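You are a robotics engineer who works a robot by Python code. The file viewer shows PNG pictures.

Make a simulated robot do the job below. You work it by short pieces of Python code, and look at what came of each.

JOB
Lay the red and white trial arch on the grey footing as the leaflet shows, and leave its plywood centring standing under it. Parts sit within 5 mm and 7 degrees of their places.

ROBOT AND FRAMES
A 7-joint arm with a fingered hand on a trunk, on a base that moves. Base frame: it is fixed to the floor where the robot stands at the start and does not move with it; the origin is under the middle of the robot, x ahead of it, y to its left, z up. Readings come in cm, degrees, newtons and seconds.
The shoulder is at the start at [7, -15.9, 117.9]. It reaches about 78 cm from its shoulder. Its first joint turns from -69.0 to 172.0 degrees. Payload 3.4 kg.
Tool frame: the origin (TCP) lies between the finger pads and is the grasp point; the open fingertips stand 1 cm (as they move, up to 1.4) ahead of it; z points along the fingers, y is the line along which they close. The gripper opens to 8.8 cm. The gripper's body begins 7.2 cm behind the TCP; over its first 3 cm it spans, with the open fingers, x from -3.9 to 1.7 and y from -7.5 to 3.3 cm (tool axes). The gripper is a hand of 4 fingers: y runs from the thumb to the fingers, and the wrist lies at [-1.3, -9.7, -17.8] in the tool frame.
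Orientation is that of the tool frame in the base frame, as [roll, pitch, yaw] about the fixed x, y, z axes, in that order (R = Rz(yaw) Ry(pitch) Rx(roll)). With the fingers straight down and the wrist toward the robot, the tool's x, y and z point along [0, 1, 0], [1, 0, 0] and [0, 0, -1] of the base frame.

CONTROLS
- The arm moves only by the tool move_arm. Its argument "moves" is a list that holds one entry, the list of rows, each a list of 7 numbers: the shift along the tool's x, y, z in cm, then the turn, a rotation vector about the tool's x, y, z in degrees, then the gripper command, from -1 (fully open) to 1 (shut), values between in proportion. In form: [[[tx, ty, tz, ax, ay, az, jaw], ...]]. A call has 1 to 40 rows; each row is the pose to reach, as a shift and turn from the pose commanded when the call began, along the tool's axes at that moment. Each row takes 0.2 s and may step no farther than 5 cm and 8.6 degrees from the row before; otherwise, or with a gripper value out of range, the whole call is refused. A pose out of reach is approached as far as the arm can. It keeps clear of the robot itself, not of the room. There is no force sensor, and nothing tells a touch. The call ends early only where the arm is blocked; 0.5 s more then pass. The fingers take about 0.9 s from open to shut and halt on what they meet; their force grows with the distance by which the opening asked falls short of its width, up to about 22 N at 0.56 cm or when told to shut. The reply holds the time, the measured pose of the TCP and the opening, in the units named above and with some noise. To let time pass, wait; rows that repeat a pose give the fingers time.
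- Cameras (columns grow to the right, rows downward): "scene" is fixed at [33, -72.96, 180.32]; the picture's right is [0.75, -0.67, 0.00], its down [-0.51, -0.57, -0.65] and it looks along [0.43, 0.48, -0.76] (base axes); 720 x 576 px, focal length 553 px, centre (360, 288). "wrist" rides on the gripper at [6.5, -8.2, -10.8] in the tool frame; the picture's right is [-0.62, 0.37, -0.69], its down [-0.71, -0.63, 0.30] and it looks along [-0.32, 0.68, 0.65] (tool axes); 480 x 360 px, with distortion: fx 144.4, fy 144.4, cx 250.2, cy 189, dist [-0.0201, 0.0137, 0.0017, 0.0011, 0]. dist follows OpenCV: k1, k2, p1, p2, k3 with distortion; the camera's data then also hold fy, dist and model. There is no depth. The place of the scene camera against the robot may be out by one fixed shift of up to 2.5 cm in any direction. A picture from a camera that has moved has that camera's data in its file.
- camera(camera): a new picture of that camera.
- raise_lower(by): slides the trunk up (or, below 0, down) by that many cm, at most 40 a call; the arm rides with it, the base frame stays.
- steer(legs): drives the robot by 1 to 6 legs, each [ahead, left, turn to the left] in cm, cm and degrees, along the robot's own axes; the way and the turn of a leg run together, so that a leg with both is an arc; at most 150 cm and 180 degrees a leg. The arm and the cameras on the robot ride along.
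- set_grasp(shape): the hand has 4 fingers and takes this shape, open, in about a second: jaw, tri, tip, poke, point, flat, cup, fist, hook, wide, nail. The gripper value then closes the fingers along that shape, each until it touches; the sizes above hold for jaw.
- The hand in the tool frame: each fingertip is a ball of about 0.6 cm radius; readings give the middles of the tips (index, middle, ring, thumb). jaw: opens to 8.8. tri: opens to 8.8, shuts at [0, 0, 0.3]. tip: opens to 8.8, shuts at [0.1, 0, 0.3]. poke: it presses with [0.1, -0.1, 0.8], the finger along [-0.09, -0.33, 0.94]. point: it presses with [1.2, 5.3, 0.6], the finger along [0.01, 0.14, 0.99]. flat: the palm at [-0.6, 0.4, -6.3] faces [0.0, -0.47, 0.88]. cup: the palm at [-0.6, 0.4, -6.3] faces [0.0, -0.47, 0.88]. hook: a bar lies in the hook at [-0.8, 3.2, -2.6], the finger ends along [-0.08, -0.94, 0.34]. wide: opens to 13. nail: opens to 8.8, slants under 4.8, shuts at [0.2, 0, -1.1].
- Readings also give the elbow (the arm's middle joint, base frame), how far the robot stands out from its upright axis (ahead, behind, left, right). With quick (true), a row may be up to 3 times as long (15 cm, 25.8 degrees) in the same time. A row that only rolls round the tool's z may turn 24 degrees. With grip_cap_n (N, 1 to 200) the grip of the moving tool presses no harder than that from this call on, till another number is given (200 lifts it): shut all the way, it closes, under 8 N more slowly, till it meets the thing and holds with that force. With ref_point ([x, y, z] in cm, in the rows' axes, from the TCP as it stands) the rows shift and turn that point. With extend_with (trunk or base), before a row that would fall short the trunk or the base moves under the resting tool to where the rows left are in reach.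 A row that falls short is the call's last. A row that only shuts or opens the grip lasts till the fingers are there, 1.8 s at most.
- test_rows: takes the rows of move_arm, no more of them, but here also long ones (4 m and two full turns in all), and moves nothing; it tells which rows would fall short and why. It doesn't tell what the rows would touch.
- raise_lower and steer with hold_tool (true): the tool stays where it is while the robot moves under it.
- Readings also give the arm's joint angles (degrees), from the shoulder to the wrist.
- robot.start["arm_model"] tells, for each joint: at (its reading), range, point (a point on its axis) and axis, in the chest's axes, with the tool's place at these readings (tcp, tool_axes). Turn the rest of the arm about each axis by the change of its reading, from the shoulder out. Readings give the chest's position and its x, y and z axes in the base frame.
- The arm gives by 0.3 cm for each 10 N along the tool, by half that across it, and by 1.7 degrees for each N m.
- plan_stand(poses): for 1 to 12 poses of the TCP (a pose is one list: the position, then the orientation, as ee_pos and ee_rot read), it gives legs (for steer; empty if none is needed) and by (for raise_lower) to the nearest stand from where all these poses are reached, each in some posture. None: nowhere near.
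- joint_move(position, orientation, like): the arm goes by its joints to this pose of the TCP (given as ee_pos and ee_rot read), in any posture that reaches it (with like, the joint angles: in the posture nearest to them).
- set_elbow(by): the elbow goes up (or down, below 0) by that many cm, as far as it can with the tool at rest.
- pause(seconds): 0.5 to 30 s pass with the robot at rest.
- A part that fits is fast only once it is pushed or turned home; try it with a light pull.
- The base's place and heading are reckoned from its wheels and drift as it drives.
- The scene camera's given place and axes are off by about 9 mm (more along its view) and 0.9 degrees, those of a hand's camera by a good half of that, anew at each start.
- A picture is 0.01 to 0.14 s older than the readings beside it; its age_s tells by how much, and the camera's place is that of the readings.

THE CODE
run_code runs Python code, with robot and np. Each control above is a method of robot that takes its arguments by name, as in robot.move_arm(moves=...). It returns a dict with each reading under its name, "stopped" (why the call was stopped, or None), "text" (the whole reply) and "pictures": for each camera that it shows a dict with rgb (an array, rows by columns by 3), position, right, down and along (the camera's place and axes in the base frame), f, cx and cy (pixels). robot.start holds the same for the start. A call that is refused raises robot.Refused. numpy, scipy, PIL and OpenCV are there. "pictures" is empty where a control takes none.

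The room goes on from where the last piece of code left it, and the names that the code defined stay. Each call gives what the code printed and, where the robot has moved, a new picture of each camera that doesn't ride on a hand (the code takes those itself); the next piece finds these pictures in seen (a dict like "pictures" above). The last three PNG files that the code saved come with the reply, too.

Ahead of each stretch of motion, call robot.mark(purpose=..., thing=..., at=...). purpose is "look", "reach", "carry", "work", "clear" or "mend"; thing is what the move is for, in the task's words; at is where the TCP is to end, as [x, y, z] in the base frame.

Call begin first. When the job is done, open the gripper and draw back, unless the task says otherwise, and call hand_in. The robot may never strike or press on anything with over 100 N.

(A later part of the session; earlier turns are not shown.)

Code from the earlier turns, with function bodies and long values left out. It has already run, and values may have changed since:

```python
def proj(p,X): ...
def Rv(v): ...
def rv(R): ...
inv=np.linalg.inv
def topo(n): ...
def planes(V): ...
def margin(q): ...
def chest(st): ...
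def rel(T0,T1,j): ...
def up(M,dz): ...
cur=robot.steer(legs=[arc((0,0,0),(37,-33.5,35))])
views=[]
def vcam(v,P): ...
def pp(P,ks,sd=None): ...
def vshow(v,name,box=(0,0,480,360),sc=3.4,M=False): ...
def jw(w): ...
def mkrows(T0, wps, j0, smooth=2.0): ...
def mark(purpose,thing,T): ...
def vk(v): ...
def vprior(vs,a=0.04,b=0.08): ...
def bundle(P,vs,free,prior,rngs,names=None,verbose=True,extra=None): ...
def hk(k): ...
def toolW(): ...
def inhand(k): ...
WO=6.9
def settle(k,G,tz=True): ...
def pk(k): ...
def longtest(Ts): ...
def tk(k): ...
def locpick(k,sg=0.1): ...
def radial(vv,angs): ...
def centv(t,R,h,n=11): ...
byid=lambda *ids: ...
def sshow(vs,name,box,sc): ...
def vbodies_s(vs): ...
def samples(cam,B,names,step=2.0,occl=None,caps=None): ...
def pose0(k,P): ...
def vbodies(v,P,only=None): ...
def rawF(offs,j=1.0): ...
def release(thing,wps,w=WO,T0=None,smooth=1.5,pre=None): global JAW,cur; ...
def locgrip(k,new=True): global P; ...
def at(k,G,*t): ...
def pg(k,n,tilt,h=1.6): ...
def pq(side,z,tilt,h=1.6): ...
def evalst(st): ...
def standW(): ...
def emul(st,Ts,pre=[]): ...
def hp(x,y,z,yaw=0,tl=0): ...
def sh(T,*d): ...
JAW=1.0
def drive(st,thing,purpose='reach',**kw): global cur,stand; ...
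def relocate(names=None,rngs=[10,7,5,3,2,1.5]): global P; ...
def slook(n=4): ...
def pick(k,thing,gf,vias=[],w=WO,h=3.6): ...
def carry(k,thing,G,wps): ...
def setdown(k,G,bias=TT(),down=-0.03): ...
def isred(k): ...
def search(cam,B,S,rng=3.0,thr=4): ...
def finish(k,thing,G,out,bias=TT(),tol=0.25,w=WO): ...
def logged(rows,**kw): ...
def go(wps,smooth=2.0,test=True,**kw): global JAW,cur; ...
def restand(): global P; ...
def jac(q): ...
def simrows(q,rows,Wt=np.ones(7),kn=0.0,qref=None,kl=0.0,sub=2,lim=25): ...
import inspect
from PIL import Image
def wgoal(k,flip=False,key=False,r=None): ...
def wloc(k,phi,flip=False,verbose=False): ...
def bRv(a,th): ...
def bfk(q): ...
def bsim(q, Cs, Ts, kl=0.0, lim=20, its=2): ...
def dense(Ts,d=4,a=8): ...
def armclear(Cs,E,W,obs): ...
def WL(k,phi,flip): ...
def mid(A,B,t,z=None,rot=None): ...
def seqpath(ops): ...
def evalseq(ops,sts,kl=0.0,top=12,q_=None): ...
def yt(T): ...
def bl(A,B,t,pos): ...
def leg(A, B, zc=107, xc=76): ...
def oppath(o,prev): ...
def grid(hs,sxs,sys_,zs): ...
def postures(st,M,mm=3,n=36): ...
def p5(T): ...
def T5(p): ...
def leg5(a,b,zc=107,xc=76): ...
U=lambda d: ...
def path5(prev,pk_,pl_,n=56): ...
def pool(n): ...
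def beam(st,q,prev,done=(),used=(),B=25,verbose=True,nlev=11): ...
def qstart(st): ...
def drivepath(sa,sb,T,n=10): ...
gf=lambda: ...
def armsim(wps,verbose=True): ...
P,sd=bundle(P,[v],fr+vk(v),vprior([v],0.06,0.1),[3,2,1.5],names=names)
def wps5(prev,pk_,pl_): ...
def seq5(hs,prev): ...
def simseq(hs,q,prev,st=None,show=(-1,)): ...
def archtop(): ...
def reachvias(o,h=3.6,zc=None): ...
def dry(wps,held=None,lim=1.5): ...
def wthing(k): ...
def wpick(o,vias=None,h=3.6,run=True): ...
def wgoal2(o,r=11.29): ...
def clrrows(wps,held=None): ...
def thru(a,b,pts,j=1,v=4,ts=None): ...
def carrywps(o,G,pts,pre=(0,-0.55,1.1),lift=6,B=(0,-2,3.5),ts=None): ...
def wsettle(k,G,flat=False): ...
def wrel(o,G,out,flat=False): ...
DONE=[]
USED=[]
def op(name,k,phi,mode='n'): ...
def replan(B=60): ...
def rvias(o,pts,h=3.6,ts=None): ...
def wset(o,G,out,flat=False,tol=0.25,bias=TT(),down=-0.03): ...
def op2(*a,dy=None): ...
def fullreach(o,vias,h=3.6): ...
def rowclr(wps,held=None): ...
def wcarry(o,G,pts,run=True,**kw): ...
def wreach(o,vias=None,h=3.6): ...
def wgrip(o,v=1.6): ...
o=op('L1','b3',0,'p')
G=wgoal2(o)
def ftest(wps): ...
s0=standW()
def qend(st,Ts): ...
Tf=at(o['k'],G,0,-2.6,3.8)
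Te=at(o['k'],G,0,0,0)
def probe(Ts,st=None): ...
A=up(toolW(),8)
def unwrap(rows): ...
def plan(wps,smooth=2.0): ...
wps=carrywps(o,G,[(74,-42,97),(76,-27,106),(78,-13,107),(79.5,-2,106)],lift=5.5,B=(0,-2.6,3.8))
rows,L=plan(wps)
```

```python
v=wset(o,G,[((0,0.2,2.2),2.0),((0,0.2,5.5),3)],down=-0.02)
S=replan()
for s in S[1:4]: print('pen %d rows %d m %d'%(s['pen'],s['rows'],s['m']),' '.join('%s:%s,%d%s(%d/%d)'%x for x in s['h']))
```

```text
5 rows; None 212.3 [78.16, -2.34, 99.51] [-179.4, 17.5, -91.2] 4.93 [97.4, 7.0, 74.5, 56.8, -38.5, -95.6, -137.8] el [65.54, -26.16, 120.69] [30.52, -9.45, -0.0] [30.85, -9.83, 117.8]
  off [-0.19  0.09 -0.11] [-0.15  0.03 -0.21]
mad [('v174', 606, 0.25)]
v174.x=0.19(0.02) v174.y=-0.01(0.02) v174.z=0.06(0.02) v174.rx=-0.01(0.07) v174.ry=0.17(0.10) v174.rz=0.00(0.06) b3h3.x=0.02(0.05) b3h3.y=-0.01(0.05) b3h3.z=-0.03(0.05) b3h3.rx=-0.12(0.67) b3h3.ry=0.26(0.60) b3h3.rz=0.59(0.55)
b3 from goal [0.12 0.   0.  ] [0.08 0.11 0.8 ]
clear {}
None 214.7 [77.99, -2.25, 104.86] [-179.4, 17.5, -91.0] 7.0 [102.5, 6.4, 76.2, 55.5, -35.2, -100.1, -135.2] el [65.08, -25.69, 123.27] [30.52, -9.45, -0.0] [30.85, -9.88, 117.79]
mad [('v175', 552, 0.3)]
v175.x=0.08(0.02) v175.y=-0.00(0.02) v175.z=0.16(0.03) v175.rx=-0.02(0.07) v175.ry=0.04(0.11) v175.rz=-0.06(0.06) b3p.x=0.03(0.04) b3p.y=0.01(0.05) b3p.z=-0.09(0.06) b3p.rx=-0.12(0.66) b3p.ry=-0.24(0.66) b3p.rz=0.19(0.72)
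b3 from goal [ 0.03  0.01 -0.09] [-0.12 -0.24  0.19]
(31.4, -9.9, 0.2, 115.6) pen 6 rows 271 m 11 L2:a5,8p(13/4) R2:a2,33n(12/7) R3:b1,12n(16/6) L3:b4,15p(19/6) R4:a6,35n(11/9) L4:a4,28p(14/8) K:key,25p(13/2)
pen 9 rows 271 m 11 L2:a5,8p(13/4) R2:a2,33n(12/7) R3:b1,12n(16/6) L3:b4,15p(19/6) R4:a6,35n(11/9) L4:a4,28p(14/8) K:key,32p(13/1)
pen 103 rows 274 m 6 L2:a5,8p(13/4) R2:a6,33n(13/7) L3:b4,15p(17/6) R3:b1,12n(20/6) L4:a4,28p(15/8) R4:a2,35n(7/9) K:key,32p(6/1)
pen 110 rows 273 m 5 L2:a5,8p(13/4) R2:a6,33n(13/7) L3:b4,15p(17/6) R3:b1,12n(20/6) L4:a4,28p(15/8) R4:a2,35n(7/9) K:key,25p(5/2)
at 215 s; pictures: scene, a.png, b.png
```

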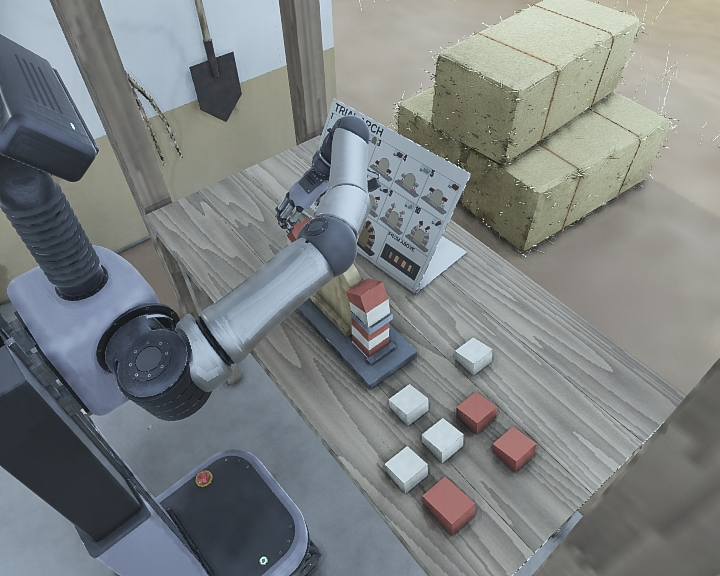

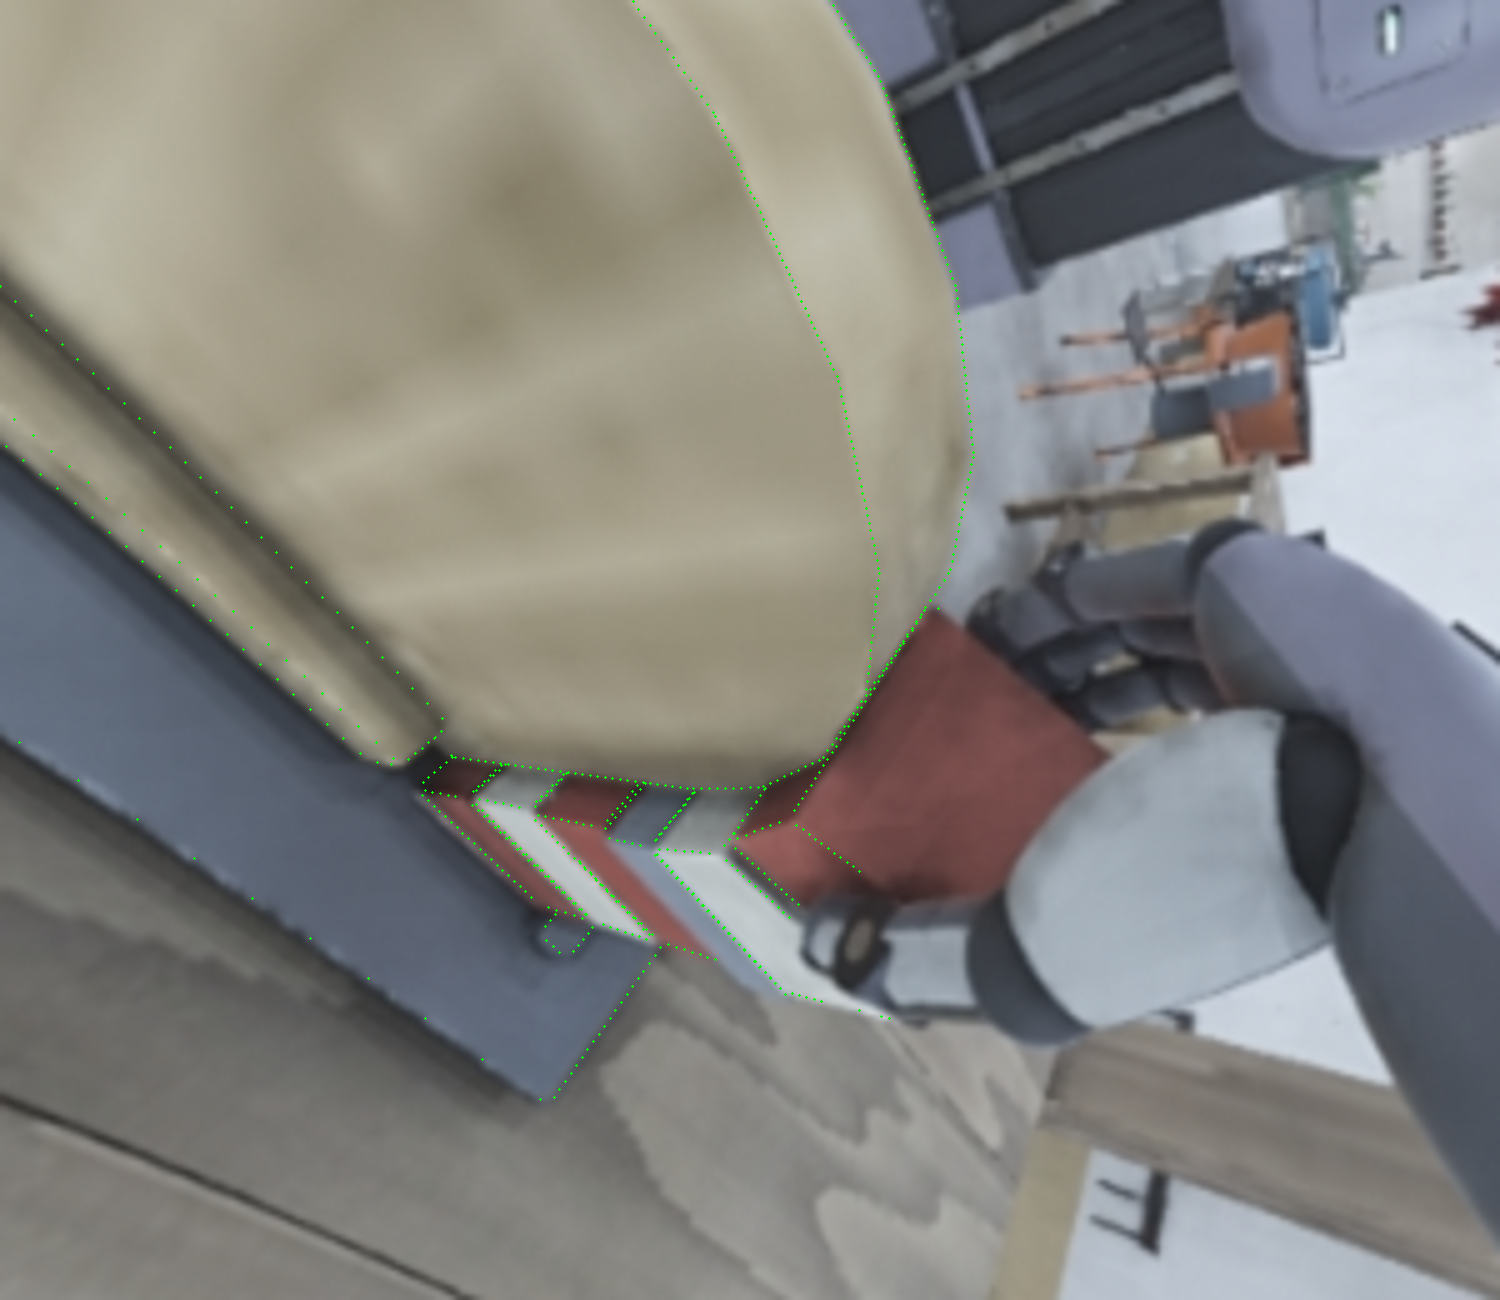

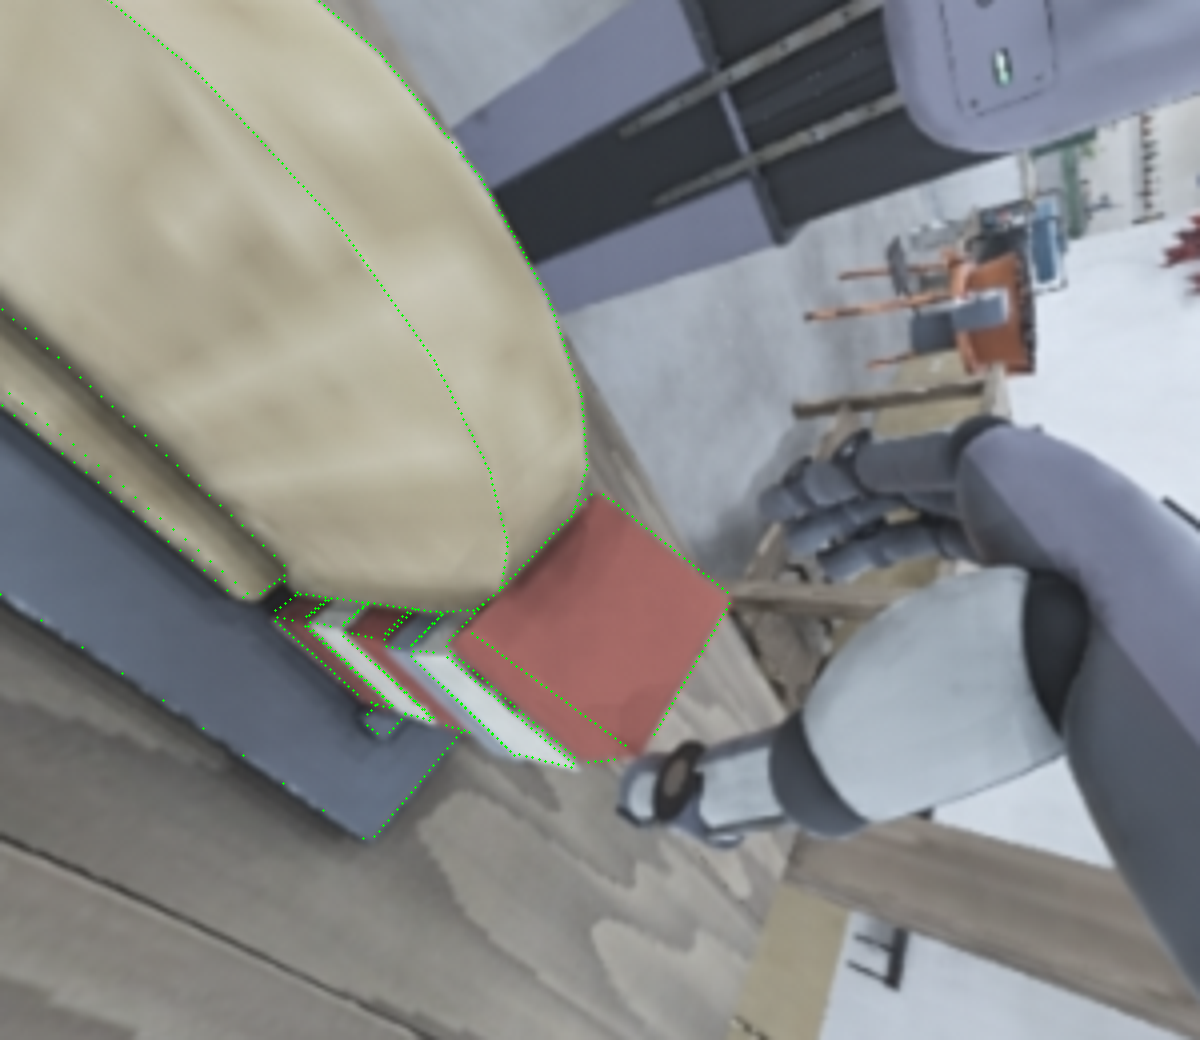

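```python
def longtest(Ts):
    T0=toolW(); return robot.test_rows(moves=[unwrap([rel(T0,T,-1) for T in Ts])])['text'].split('\n')[0][:260]
q_=np.array(cur['joint angles']); pv=p5(toolW())-U(4)
for h in (('L2','a2',0,'f'),('L2','a2',10,'f'),('L2','a2',20,'f'),('L2','a5',0,'f'),('L2','a5',10,'f'),('L2','a5',20,'f'),('L2','a6',5,'f'),('L2','a5',8,'p')):
    simseq([h],q_,pv); print('    ',longtest(list(T5(seq5([h],pv)))))
```

```text
('L2', 'a2', 0, 'f') min 9.0 joint 2 at [ 79.  -3. 101.  -3.  33.] q [155. -14.  19. 122. -28.  20.  70.] end [155. -14.  19. 122. -28.  20.  70.] el [ 53. -18. 139.] err 0.0
     every row is in reach
('L2', 'a2', 10, 'f') min 1.0 joint 7 at [ 74. -40.  81. 177. -10.] q [  87.   51.   60.   68.  -60.  -94. -171.] end [ 145.    5.   35.  118. -119.  -22.  143.] el [ 56. -27. 137.] err 0.1
     every row is in reach
('L2', 'a2', 20, 'f') min 0.0 joint 7 at [ 74. -40.  87. 177. -20.] q [  91.   57.   65.   69.  -56. -101. -172.] end [ 122.   21.   61.  114. -110.  -57.  110.] el [ 62. -33. 129.] err 2.8
     every row is in reach
('L2', 'a5', 0, 'f') min 0.0 joint 2 at [ 79.  -3. 103.  -3.  33.] q [163. -23.  14. 121. -53.  25. 104.] end [159. -23.  13. 122. -45.  29.  98.] el [ 50. -14. 138.] err 2.6
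     every row is in reach
('L2', 'a5', 10, 'f') min 0.0 joint 7 at [ 64. -49.  87. 177. -10.] q [ 101.   79.   58.   88.  -71. -103. -172.] end [ 128.   22.   53.  118. -117.  -43.  123.] el [ 61. -34. 131.] err 1.5
     every row is in reach
('L2', 'a5', 20, 'f') min 0.0 joint 7 at [ 66. -44.  90. 177. -20.] q [ 100.   77.   63.   90.  -62. -106. -172.] end [ 114.   24.   69.  114. -114.  -64.  107.] el [ 63. -35. 126.] err 5.3
     would fall short: row 5, 6, 7 (row 5: joint 6, 7 at its end (1 is at the shoulder); short by 2.4 cm and 0.0 degrees; another posture of the arm reaches the last pose; with extend_with the robot looks for a place from which the rows are in reach)
('L2', 'a6', 5, 'f') min 0.0 joint 7 at [ 73. -48.  88. 177.  -5.] q [  97.   58.   59.   66.  -67. -105. -172.] end [ 128.   25.   52.  120. -123.  -40.  129.] el [ 60. -36. 130.] err 3.2
     would fall short: row 6, 7 (row 6: joint 6, 7 at its end (1 is at the shoulder); short by 6.1 cm and 0.0 degrees; another posture of the arm reaches the last pose; with extend_with the robot looks for a place from which the rows are in reach)
('L2', 'a5', 8, 'p') min 14.0 joint 4 at [ 68. -37.  94.  37.   1.] q [128. 113.  52. 130. -91. -62. -18.] end [ 100.   15.   74.   62.  -33.  -93. -141.] el [ 66. -30. 120.] err 0.0
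     every row is in reach
at 215 s; pictures: scene
```

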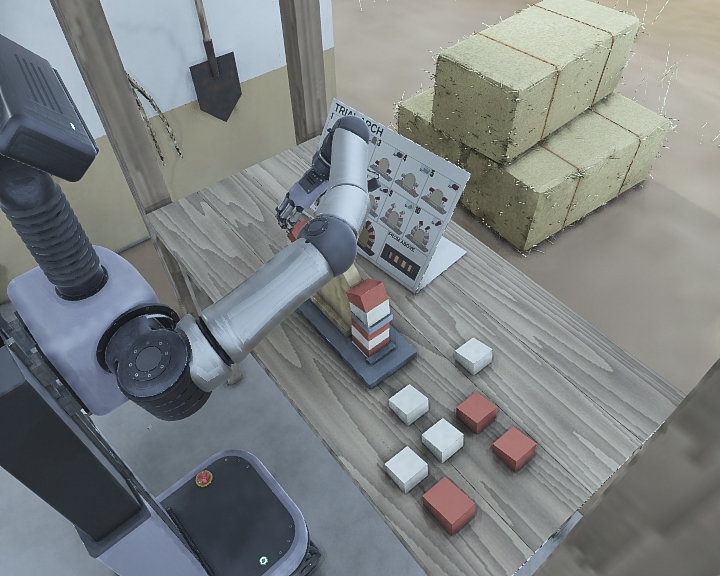

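```python
stt=tuple(float(x) for x in standW().round(1))
for phi in(3,6):
    h=('L2','a2',phi,'f'); qe=simseq([h],q_,pv); oo=op(*h)
    pth,r=path5(pv,p5(oo['pick']),p5(oo['place'])); Q_=bsim(q_[None],chest(standW())[None],T5(pth))[0][:,0]; print('rows',r,'max step',np.abs(np.diff(Q_,axis=0)).max(0).round(0),'min|q6|',np.abs(Q_[:,5]).min().round(0))
    beam(stt,qe,p5(oo['place']),DONE+['L2'],USED+['a2'],B=60)
```

```text
('L2', 'a2', 3, 'f') min 4.0 joint 2 at [ 79.  -3. 100.  -3.  30.] q [157. -19.  18. 121. -35.  19.  80.] end [157. -19.  18. 121. -35.  19.  80.] el [ 51. -16. 139.] err 0.0
rows 38.50308728864505 max step [ 4. 13.  6.  6.  8.  9. 12.] min|q6| 2.0
(31.4, -9.9, 0.2, 115.6) pen 417 rows 213 m 0 R2:a4,33n(0/6) R3:b1,12n(8/6) L3:b4,15p(9/6) R4:a5,35n(2/9) L4:a6,28p(11/9) K:key,32p(6/1)
('L2', 'a2', 6, 'f') min 0.0 joint 2 at [ 79.  -3. 101.  -3.  27.] q [160. -23.  17. 120. -45.  18.  93.] end [160. -23.  17. 120. -45.  18.  93.] el [ 50. -14. 138.] err 1.0
rows 38.554206702700256 max step [ 4. 14.  6.  6.  9. 10. 14.] min|q6| 0.0
(31.4, -9.9, 0.2, 115.6) pen 292 rows 216 m 0 R2:a4,8n(0/5) R3:b4,12n(9/6) L3:b1,30p(11/8) L4:a5,28p(13/9) R4:a6,35n(11/9) K:key,32p(6/1)
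at 215 s; pictures: none, as the robot has not moved
```

```python
o=op2('L2','a5',8,'p',dy=0.7); vias=rvias(o,[(78.5,-9,105),(75,-22,105),(69,-37,97)]); fullreach(o,vias)
v=wreach(o,vias)
```

```text
ti>b3 2.3 | ti>b3 3.0 | ti>c 3.1 | ti>c 2.9 | ti>c 3.0 | ti>c 3.0 | ti>c 3.0 | ti>c 3.1 | ti>b2 3.1 | ti>b2 2.6 | ti>b2 3.8 | ti>b2 1.9 | ti>b2 0.8 | ti>b2 1.4 | ti>a3 2.1 | fi>a3 3.4 | - | - | - | - | - | - | - | ti>a6 2.4 | ti>a5 0.7 | th>a5 0.6 | th>a5 0.6 | th>a5 0.6
(28, 'every row is in reach')
arm {'leaf': 21.4, 'postR': 15.9, 'postL': 52.4, 'table': 17.8, 'arch': 8.4} margin 15.0 end [ 123.  131.   47.  124. -112.  -51.    5.] elbow [ 25. -48. 105.] min elbow z 105.0
{('tip', 'b2'): (0.71, 12), ('tip', 'a5'): (0.71, 25)}
26 rows; None 220.3 [63.23, -46.94, 87.32] [179.9, -8.0, 86.1] 7.0 [117.7, 129.9, 48.7, 124.9, -112.1, -47.1, 7.6] el [23.98, -48.33, 108.66] [30.52, -9.45, -0.0] [30.75, -9.99, 117.96]
  off [-0.1  -0.05  0.1 ] [-0.26  0.12  0.27]
mad [('v176', 552, 0.18)]
v176.x=0.10(0.03) v176.y=-0.10(0.02) v176.z=-0.00(0.02) v176.rx=0.00(0.09) v176.ry=-0.05(0.07) v176.rz=0.05(0.07) a5.x=64.42(0.03) a5.y=-47.86(0.04) a5.a=-3.67(0.59)
to go [ 0.15 -0.04 -3.5 ] [ 0.24 -0.07 -0.14] [[0.42, 4.03, 0.34], [-0.87, 4.07, 0.27], [-2.3, 4.08, 0.01], [-0.11, -4.02, 0.3]]
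at 220 s; pictures: scene, a.png
```

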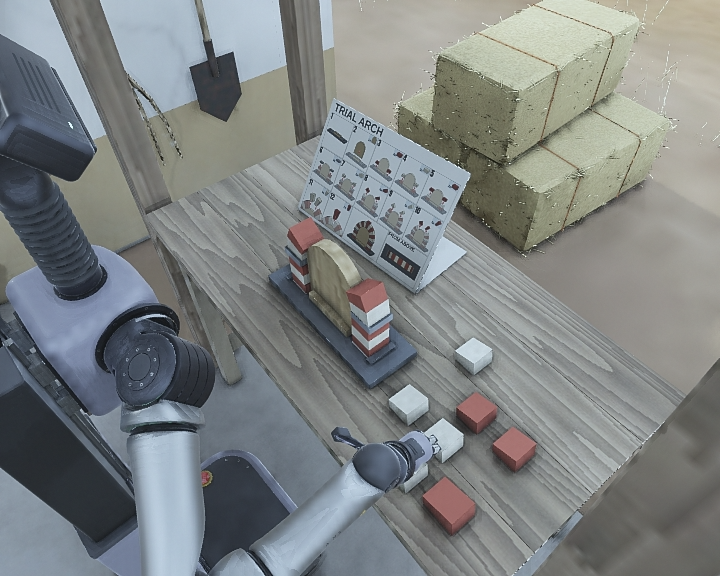

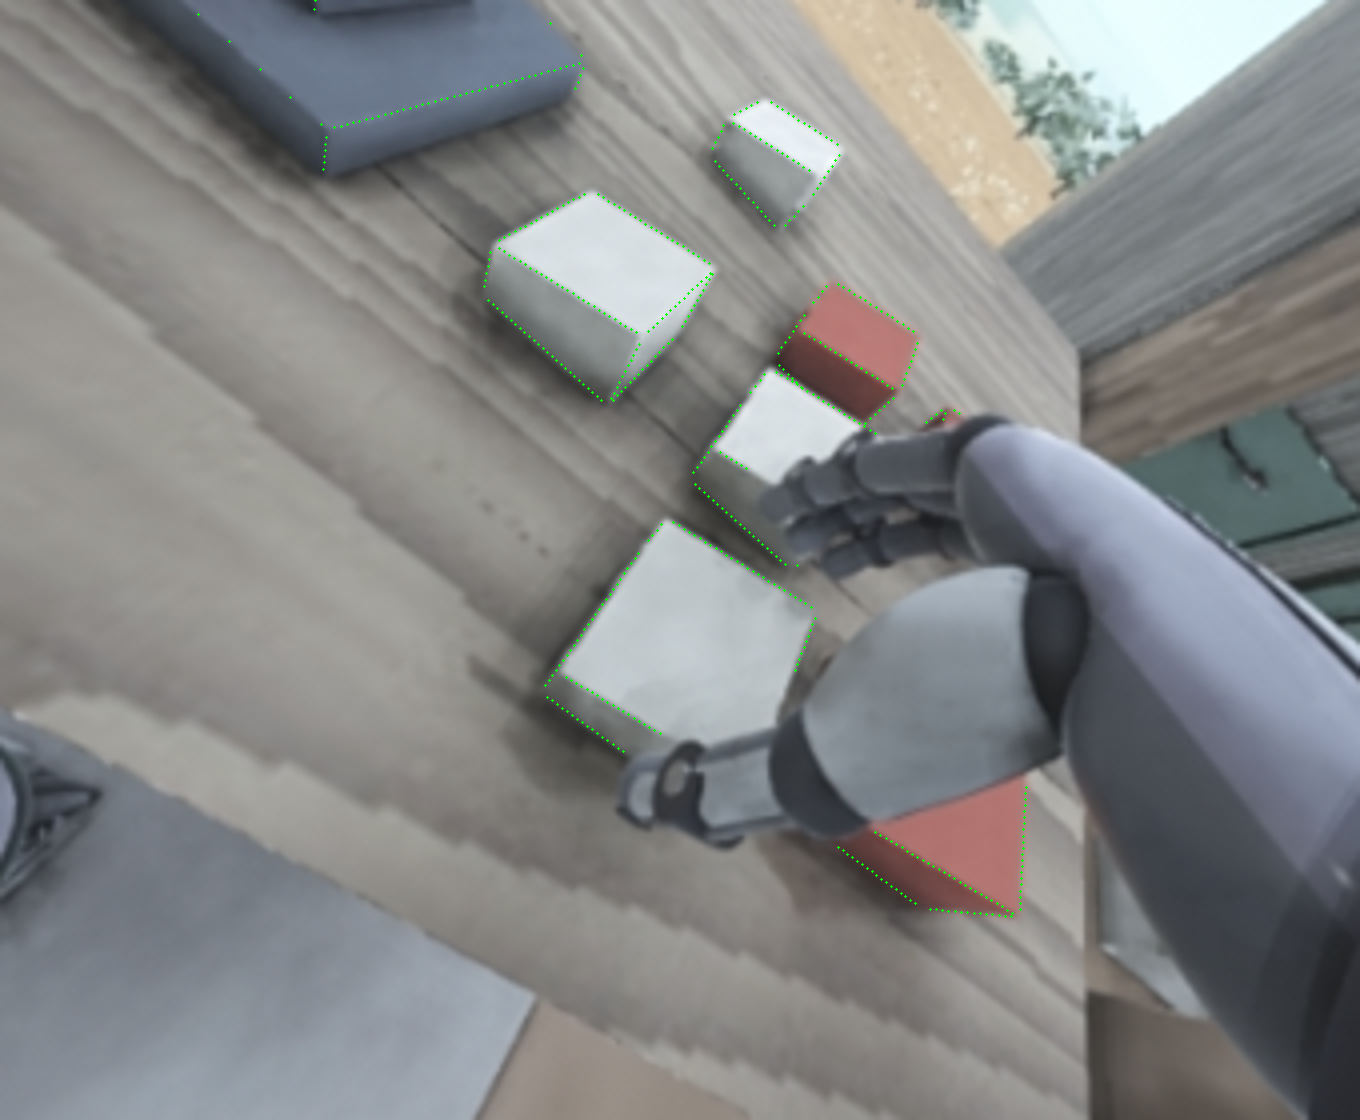

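```python
vs=slook(); sshow(vs,'a.png',(270,205,420,390),6); del views[-1]
def wreach(o,vias=None,h=3.6):
    k=o['k']; w=o.get('w',WO); Tg=pose0(k,P)@o['l']
    wps=vias+[(up(Tg,h+3),jw(w),4),(up(Tg,h),jw(w),2.2)]
    Q_,cl=armsim(wps); c=rowclr(wps); print(ftest(wps+[(Tg,jw(w),1.6)])[:200])
    if c[2:-2].min()<1.8 or c.min()<0.45 or min(cl.values())<1: raise RuntimeError('too close')
    mark('reach',wthing(k),Tg); go(wps); v=locpick(k); Tg=pose0(k,P)@o['l']; d=(inv(toolW())@Tg); print('to go',(Tg[:3,3]-toolW()[:3,3]),rv(d[:3,:3]),cur['fingertips'])
    vshow(v,'a.png',(60,70,400,350),4); return v
v=wgrip(o); G=wgoal2(o)
wcarry(o,G,[(68,-38,98),(73,-25,106.5),(77,-13,107.5)],run=False,lift=5.5,B=(0,-3.2,3.0))
```

```text
None 223.2 [63.35, -46.81, 83.86] [179.9, -8.0, 86.1] 4.93 [120.1, 129.0, 41.0, 121.1, -115.6, -42.0, 7.5] el [24.39, -48.25, 108.16] [30.52, -9.45, -0.0] [30.76, -9.99, 118.0]
[[0.53, 2.99, 0.24], [-0.91, 2.98, 0.25], [-2.29, 3.09, -0.02], [-0.01, -3.18, 0.34]]
  off [ 0.2  -0.1  -0.15] [-0.23  0.06  0.09]
mad [('v178', 485, 0.17)]
v178.x=-0.04(0.03) v178.y=0.09(0.02) v178.z=0.06(0.03) v178.rx=0.02(0.09) v178.ry=-0.03(0.08) v178.rz=0.03(0.07) a5h.x=-0.08(0.05) a5h.y=-0.18(0.03) a5h.z=0.01(0.05) a5h.rx=0.03(0.39) a5h.ry=0.03(0.49) a5h.rz=-0.77(0.60)
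grasp [0.06 1.03 1.9 ] planned [0.  0.7 1.8]
arm {'leaf': 20.2, 'postR': 15.9, 'postL': 55.5, 'table': 14.8, 'arch': 5.9} margin 16.0 end [  99.   15.   77.   63.  -35.  -95. -140.] elbow [ 66. -30. 120.] min elbow z 106.0
fi>a6 1.2 | fi>a6 1.2 | fi>a6 1.8 | ti>a6 2.6 | HE>a2 3.2 | - | - | - | - | - | - | - | ti>a3 3.5 | ti>b2 3.1 | HE>b2 2.4 | HE>b2 2.8 | HE>b2 2.8 | HE>b2 3.0 | HE>b2 4.0 | - | HE>c 3.9 | HE>c 3.6 | HE>c 2.9 | HE>c 2.5 | HE>c 2.5 | HE>c 2.8 | HE>b3 2.1 | HE>c 1.1 | HE>c 0.8
(29, 'every row is in reach')
at 223 s; pictures: scene, a.png, b.png
```

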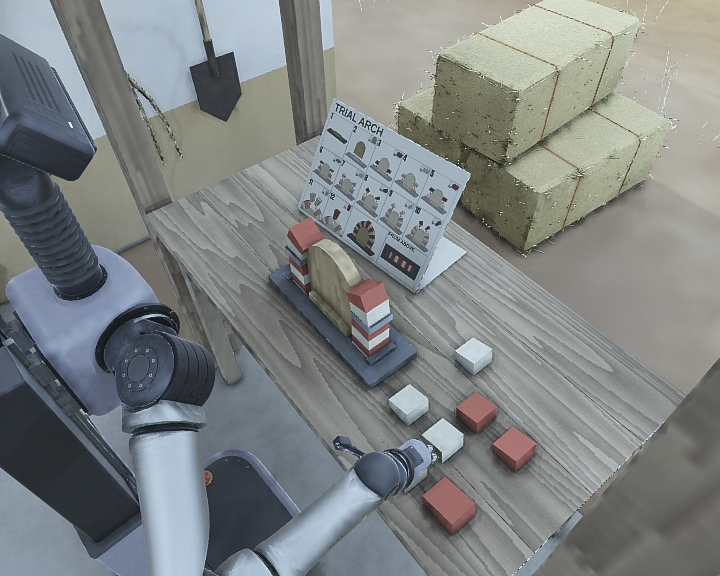

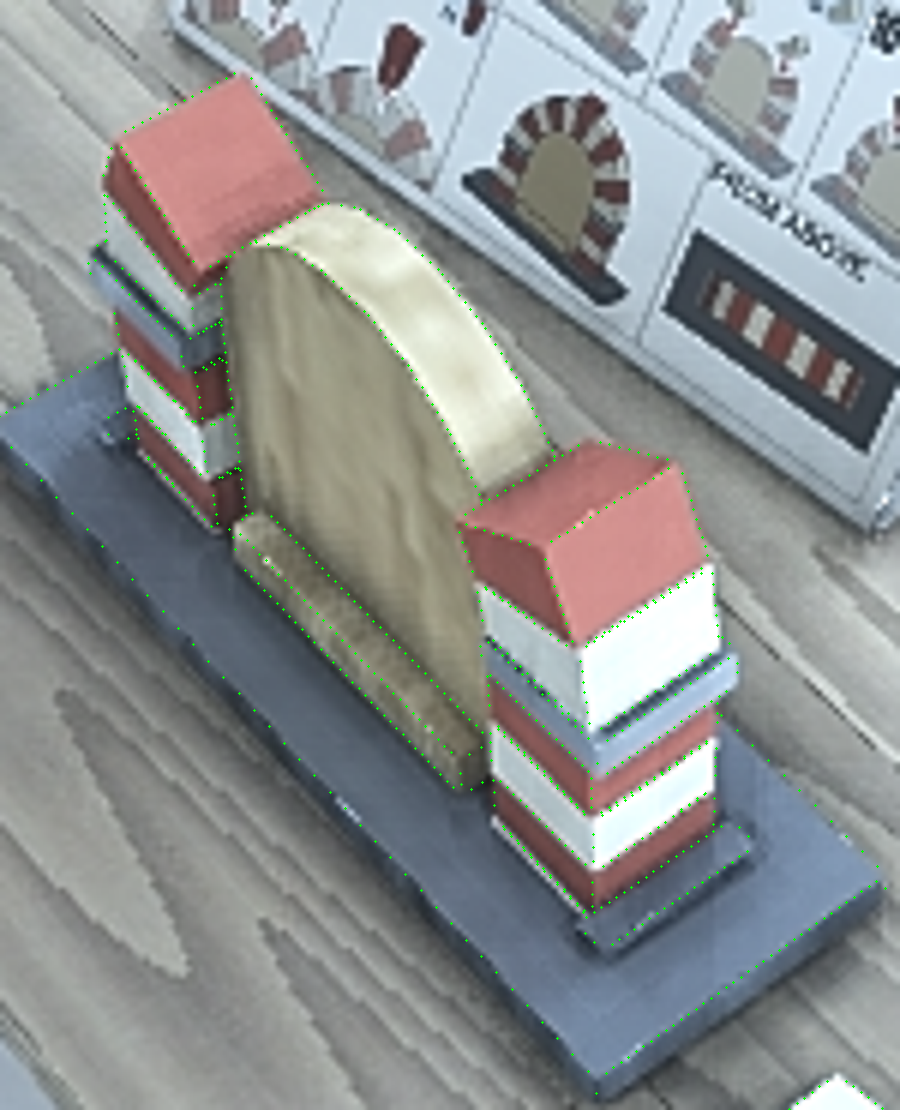

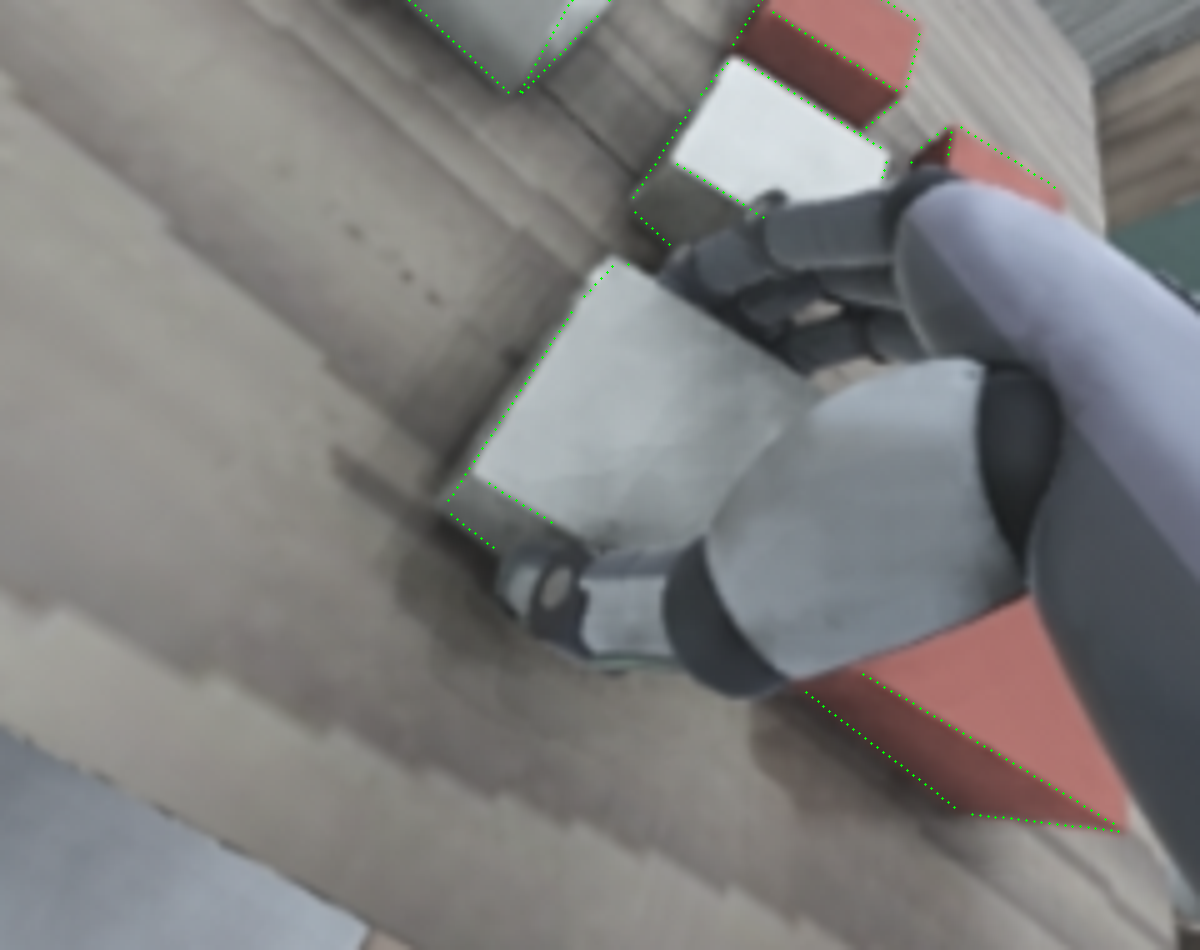

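```python
k=o['k']; P[k+'h.y']=0.0
vshow(v,'a.png',(195,180,290,260),12)
pr={**vprior([v],0.12,0.15),**{kk:(0,s) for kk,s in zip(hk(k),[0.3,0.3,0.05,0.4,0.6,3])}}
P,sd=bundle(P,[v],vk(v)+hk(k),pr,[1.5,1.2]); pp(P,hk(k),sd)
vshow(v,'b.png',(195,180,290,260),12,M=True)
```

```text
mad [('v178', 475, 0.16)]
a5h.x=-0.08(0.05) a5h.y=-0.18(0.03) a5h.z=0.01(0.05) a5h.rx=0.03(0.39) a5h.ry=0.02(0.49) a5h.rz=-0.77(0.60)
at 223 s; pictures: a.png, b.png
```

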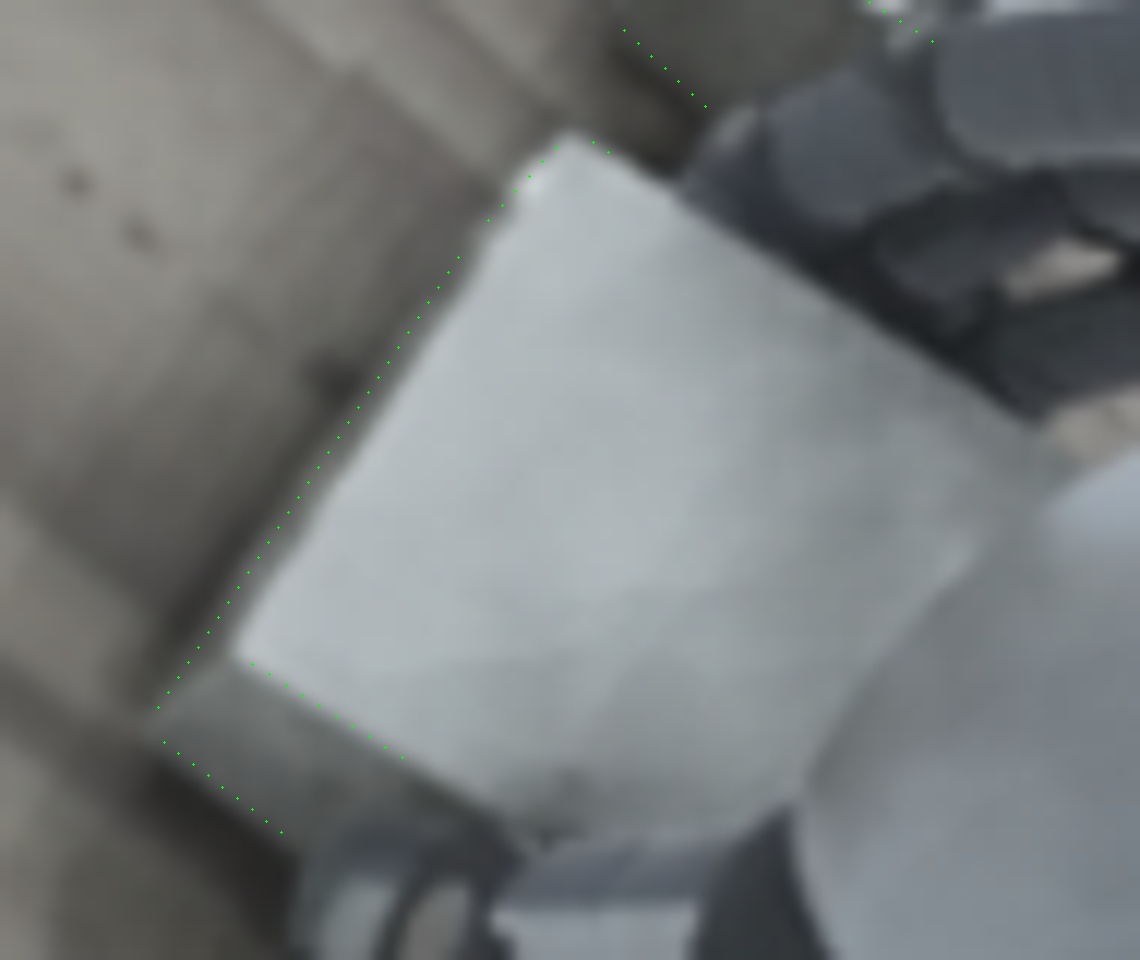

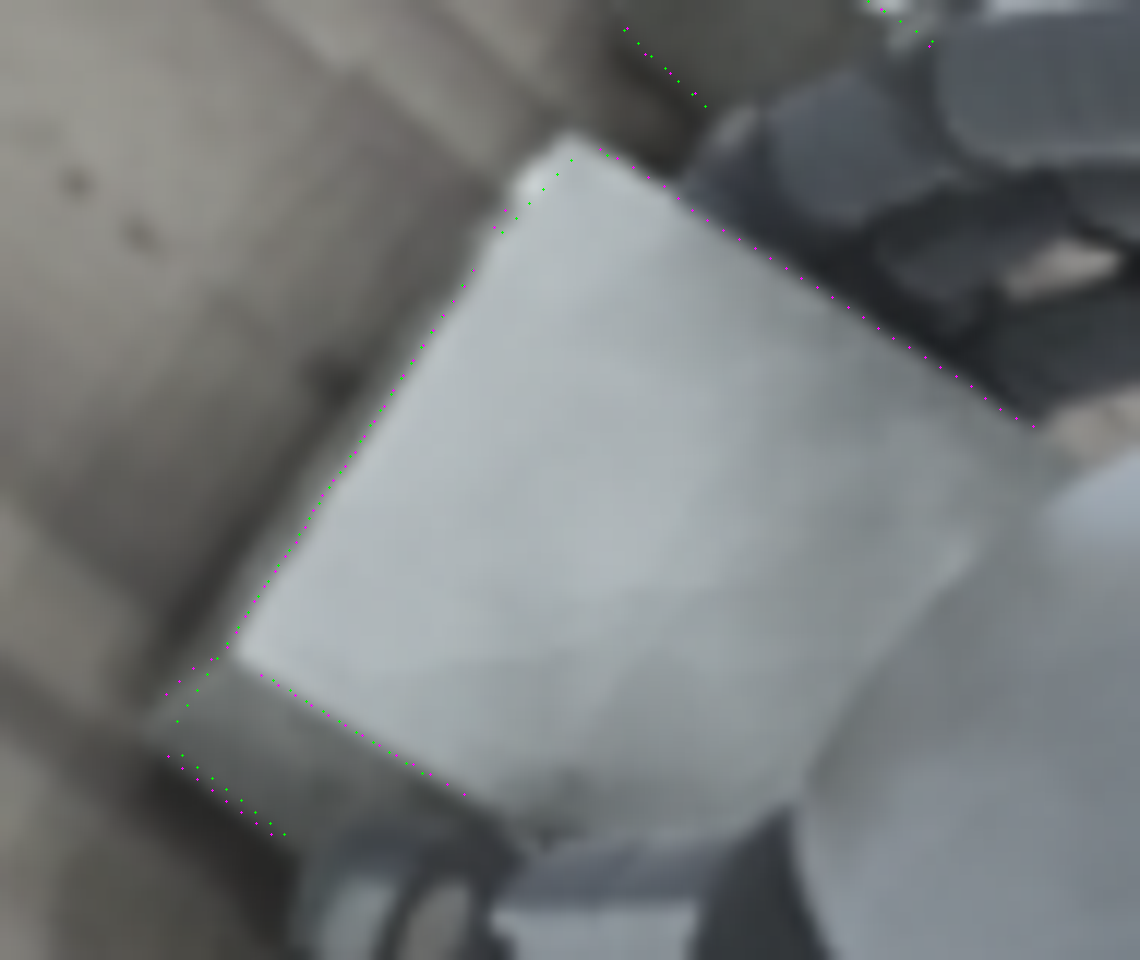

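```python
s_=inspect.getsource(samples).replace("elif both and min(fr[f],fr[g])<0.10: continue","elif both and min(fr[f],fr[g])<0.10: continue\n                elif k[0] in 'abk' and not both and max(fr[f],fr[g])<0.10: continue")
exec(s_); SAMPLES_SRC=s_
P[k+'h.y']=0.0
pr={**vprior([v],0.12,0.15),**{kk:(0,s) for kk,s in zip(hk(k),[0.3,0.08,0.05,0.4,0.6,3])}}
P,sd=bundle(P,[v],vk(v)+hk(k),pr,[1.5,1.2]); pp(P,hk(k),sd); print(inv(inhand(k))[:3,3])
v=wcarry(o,G,[(68,-38,98),(73,-25,106.5),(77,-13,107.5)],lift=5.5,B=(0,-3.2,3.0))
```

```text
mad [('v178', 422, 0.16)]
a5h.x=-0.12(0.04) a5h.y=0.01(0.08) a5h.z=0.00(0.05) a5h.rx=0.02(0.40) a5h.ry=0.15(0.50) a5h.rz=-0.93(0.78)
[0.09 0.83 1.9 ]
arm {'leaf': 20.3, 'postR': 15.9, 'postL': 55.3, 'table': 14.8, 'arch': 5.9} margin 16.0 end [ 100.   15.   77.   62.  -35.  -95. -140.] elbow [ 66. -30. 120.] min elbow z 106.0
fi>a6 1.2 | fi>a6 1.2 | fi>a6 1.8 | ti>a6 2.6 | HE>a2 3.3 | - | - | - | - | - | - | - | ti>a3 3.5 | ti>b2 3.1 | HE>b2 2.4 | HE>b2 2.8 | HE>b2 2.8 | HE>b2 3.0 | HE>b2 3.9 | - | HE>c 3.8 | HE>c 3.5 | HE>c 2.8 | HE>c 2.4 | HE>c 2.4 | HE>c 2.8 | HE>b3 2.1 | HE>c 1.1 | HE>c 0.8
(29, 'every row is in reach')
{('HELD', 'table'): (0.49, 0), ('HELD', 'c'): (0.75, 27)}
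29 rows; None 229.5 [78.01, -4.16, 103.15] [179.8, 24.6, -92.6] 4.91 [100.0, 14.6, 76.5, 63.1, -34.0, -94.3, -139.4] el [64.8, -29.76, 121.97] [30.52, -9.45, -0.0] [30.96, -9.75, 117.76]
  off [-0.01  0.03  0.26] [-0.4   0.24  0.02]
mad [('v179', 607, 0.27)]
v179.x=0.03(0.02) v179.y=-0.01(0.02) v179.z=-0.06(0.02) v179.rx=-0.12(0.07) v179.ry=0.09(0.11) v179.rz=-0.03(0.06) a5h2.x=-0.03(0.05) a5h2.y=-0.02(0.09) a5h2.z=-0.03(0.06) a5h2.rx=0.23(0.75) a5h2.ry=-0.29(0.65) a5h2.rz=-0.57(0.81)
a5 from goal [ 0.01 -0.51  0.87] [ 0.58 -0.8  -0.63]
at 229 s; pictures: scene, a.png
```

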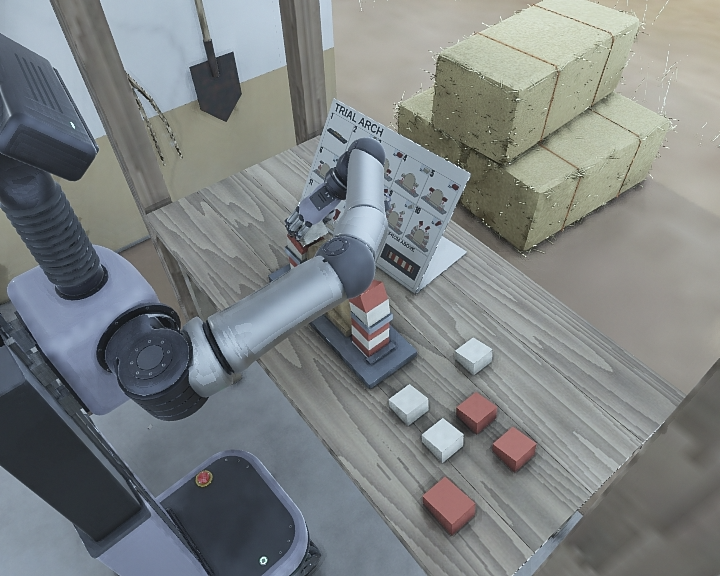

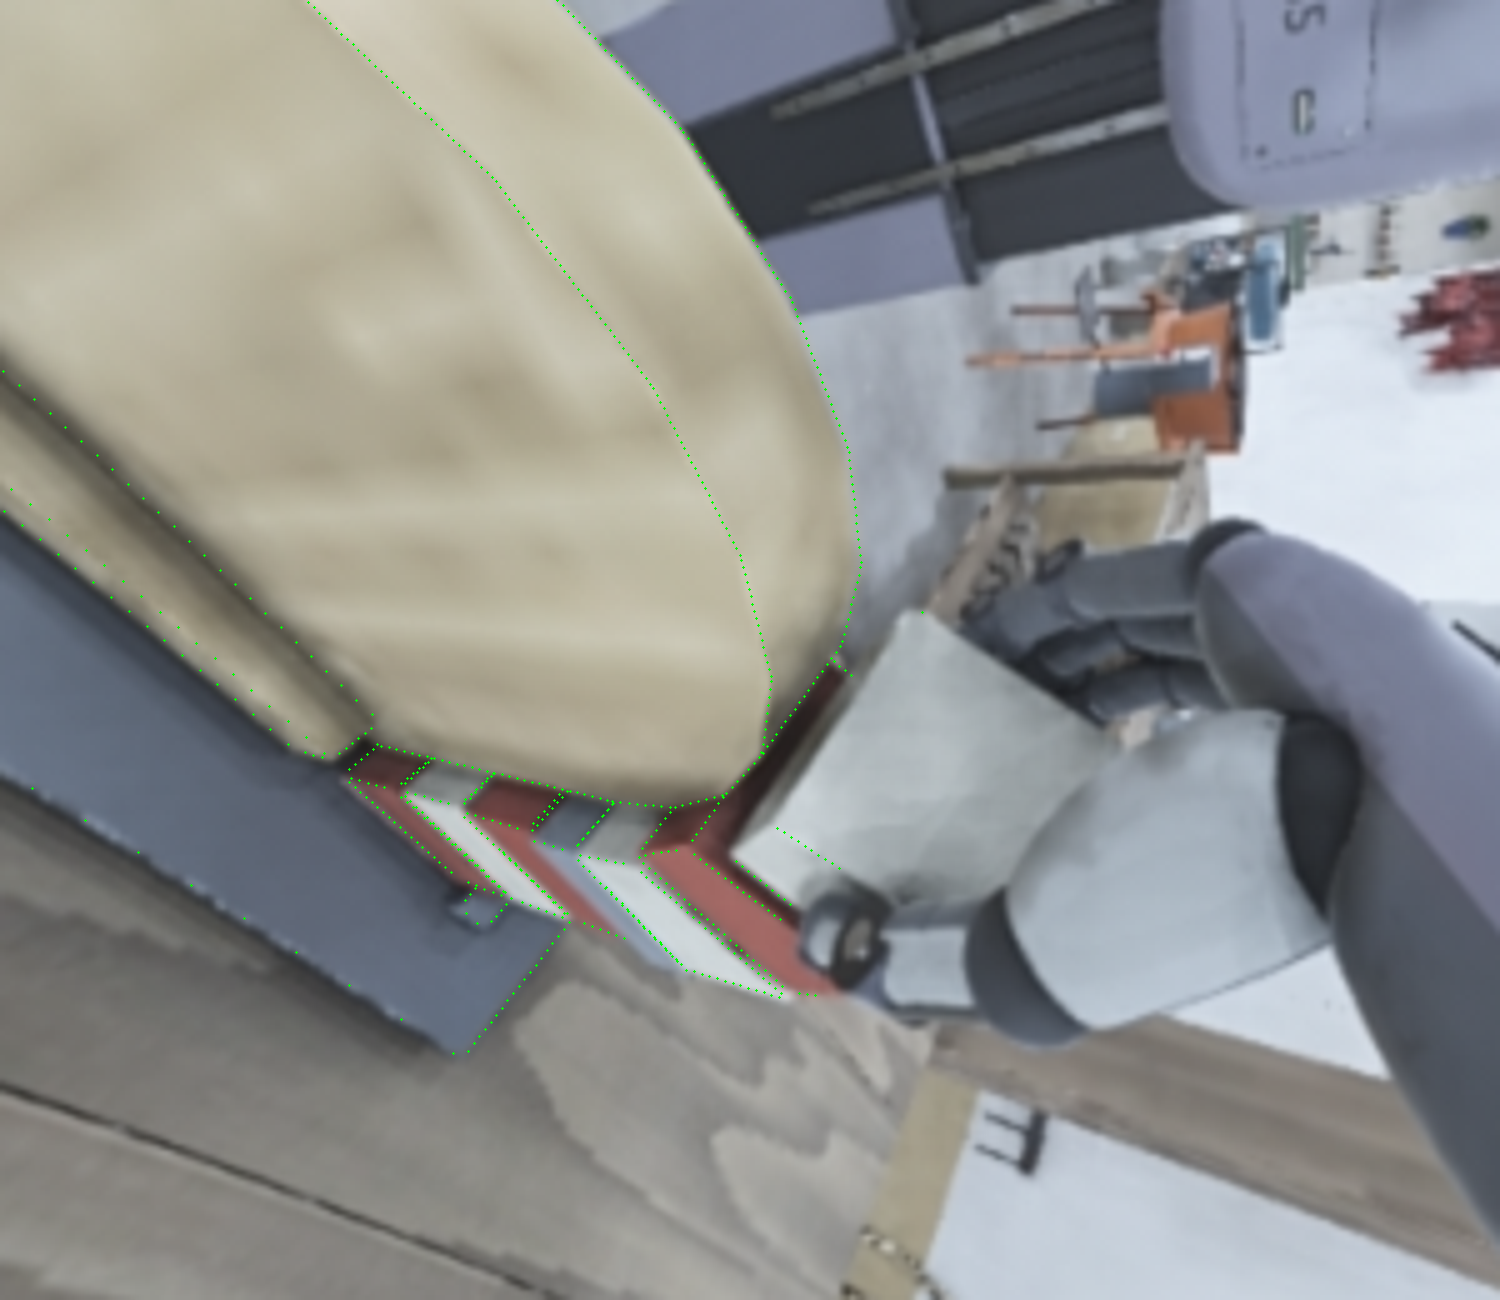

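```python
def wire(v,ks,name,box,sc):
    from PIL import ImageDraw
    cam=vcam(v,P); im=Image.fromarray(cam['rgb'].astype(np.uint8)).crop(box).resize((int((box[2]-box[0])*sc),int((box[3]-box[1])*sc)),Image.BICUBIC); d=ImageDraw.Draw(im); B=vbodies(v,P)
    for k in ks:
        V=B[k]; N,dd=planes(V); fr=N@cam['position']-dd
        for i,j,f,g in topo(len(V)//2):
            if max(fr[f],fr[g])>0:
                for u in (proj(cam,np.array([V[i]*(1-t)+V[j]*t for t in np.linspace(0,1,14)]))+0.5-box[:2])*sc: d.ellipse([u[0]-1.2,u[1]-1.2,u[0]+1.2,u[1]+1.2],fill=(0,255,0))
    im.save(name)
E=setdown(o['k'],G,down=-0.06); wire(views[-1],[o['k']],'b.png',(170,170,300,290),9)
```

```text
4 rows; None 230.6 [77.85, -4.0, 102.07] [-179.1, 25.1, -92.1] 4.94 [99.5, 15.4, 76.0, 65.0, -34.9, -92.1, -140.1] el [64.85, -30.18, 121.59] [30.52, -9.45, -0.0] [30.96, -9.75, 117.76]
  off [-0.03  0.19 -0.18] [ 0.04 -0.1   0.11]
mad [('v180', 625, 0.28)]
v180.x=0.00(0.02) v180.y=-0.11(0.02) v180.z=0.11(0.02) v180.rx=-0.04(0.06) v180.ry=0.11(0.11) v180.rz=-0.01(0.06) a5h3.x=0.01(0.05) a5h3.y=-0.03(0.09) a5h3.z=-0.04(0.06) a5h3.rx=0.12(0.74) a5h3.ry=0.14(0.61) a5h3.rz=-0.64(0.78)
a5 from goal [ 0.08 -0.07 -0.04] [ 0.13  0.16 -0.74]
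at 231 s; pictures: scene, a.png, b.png
```

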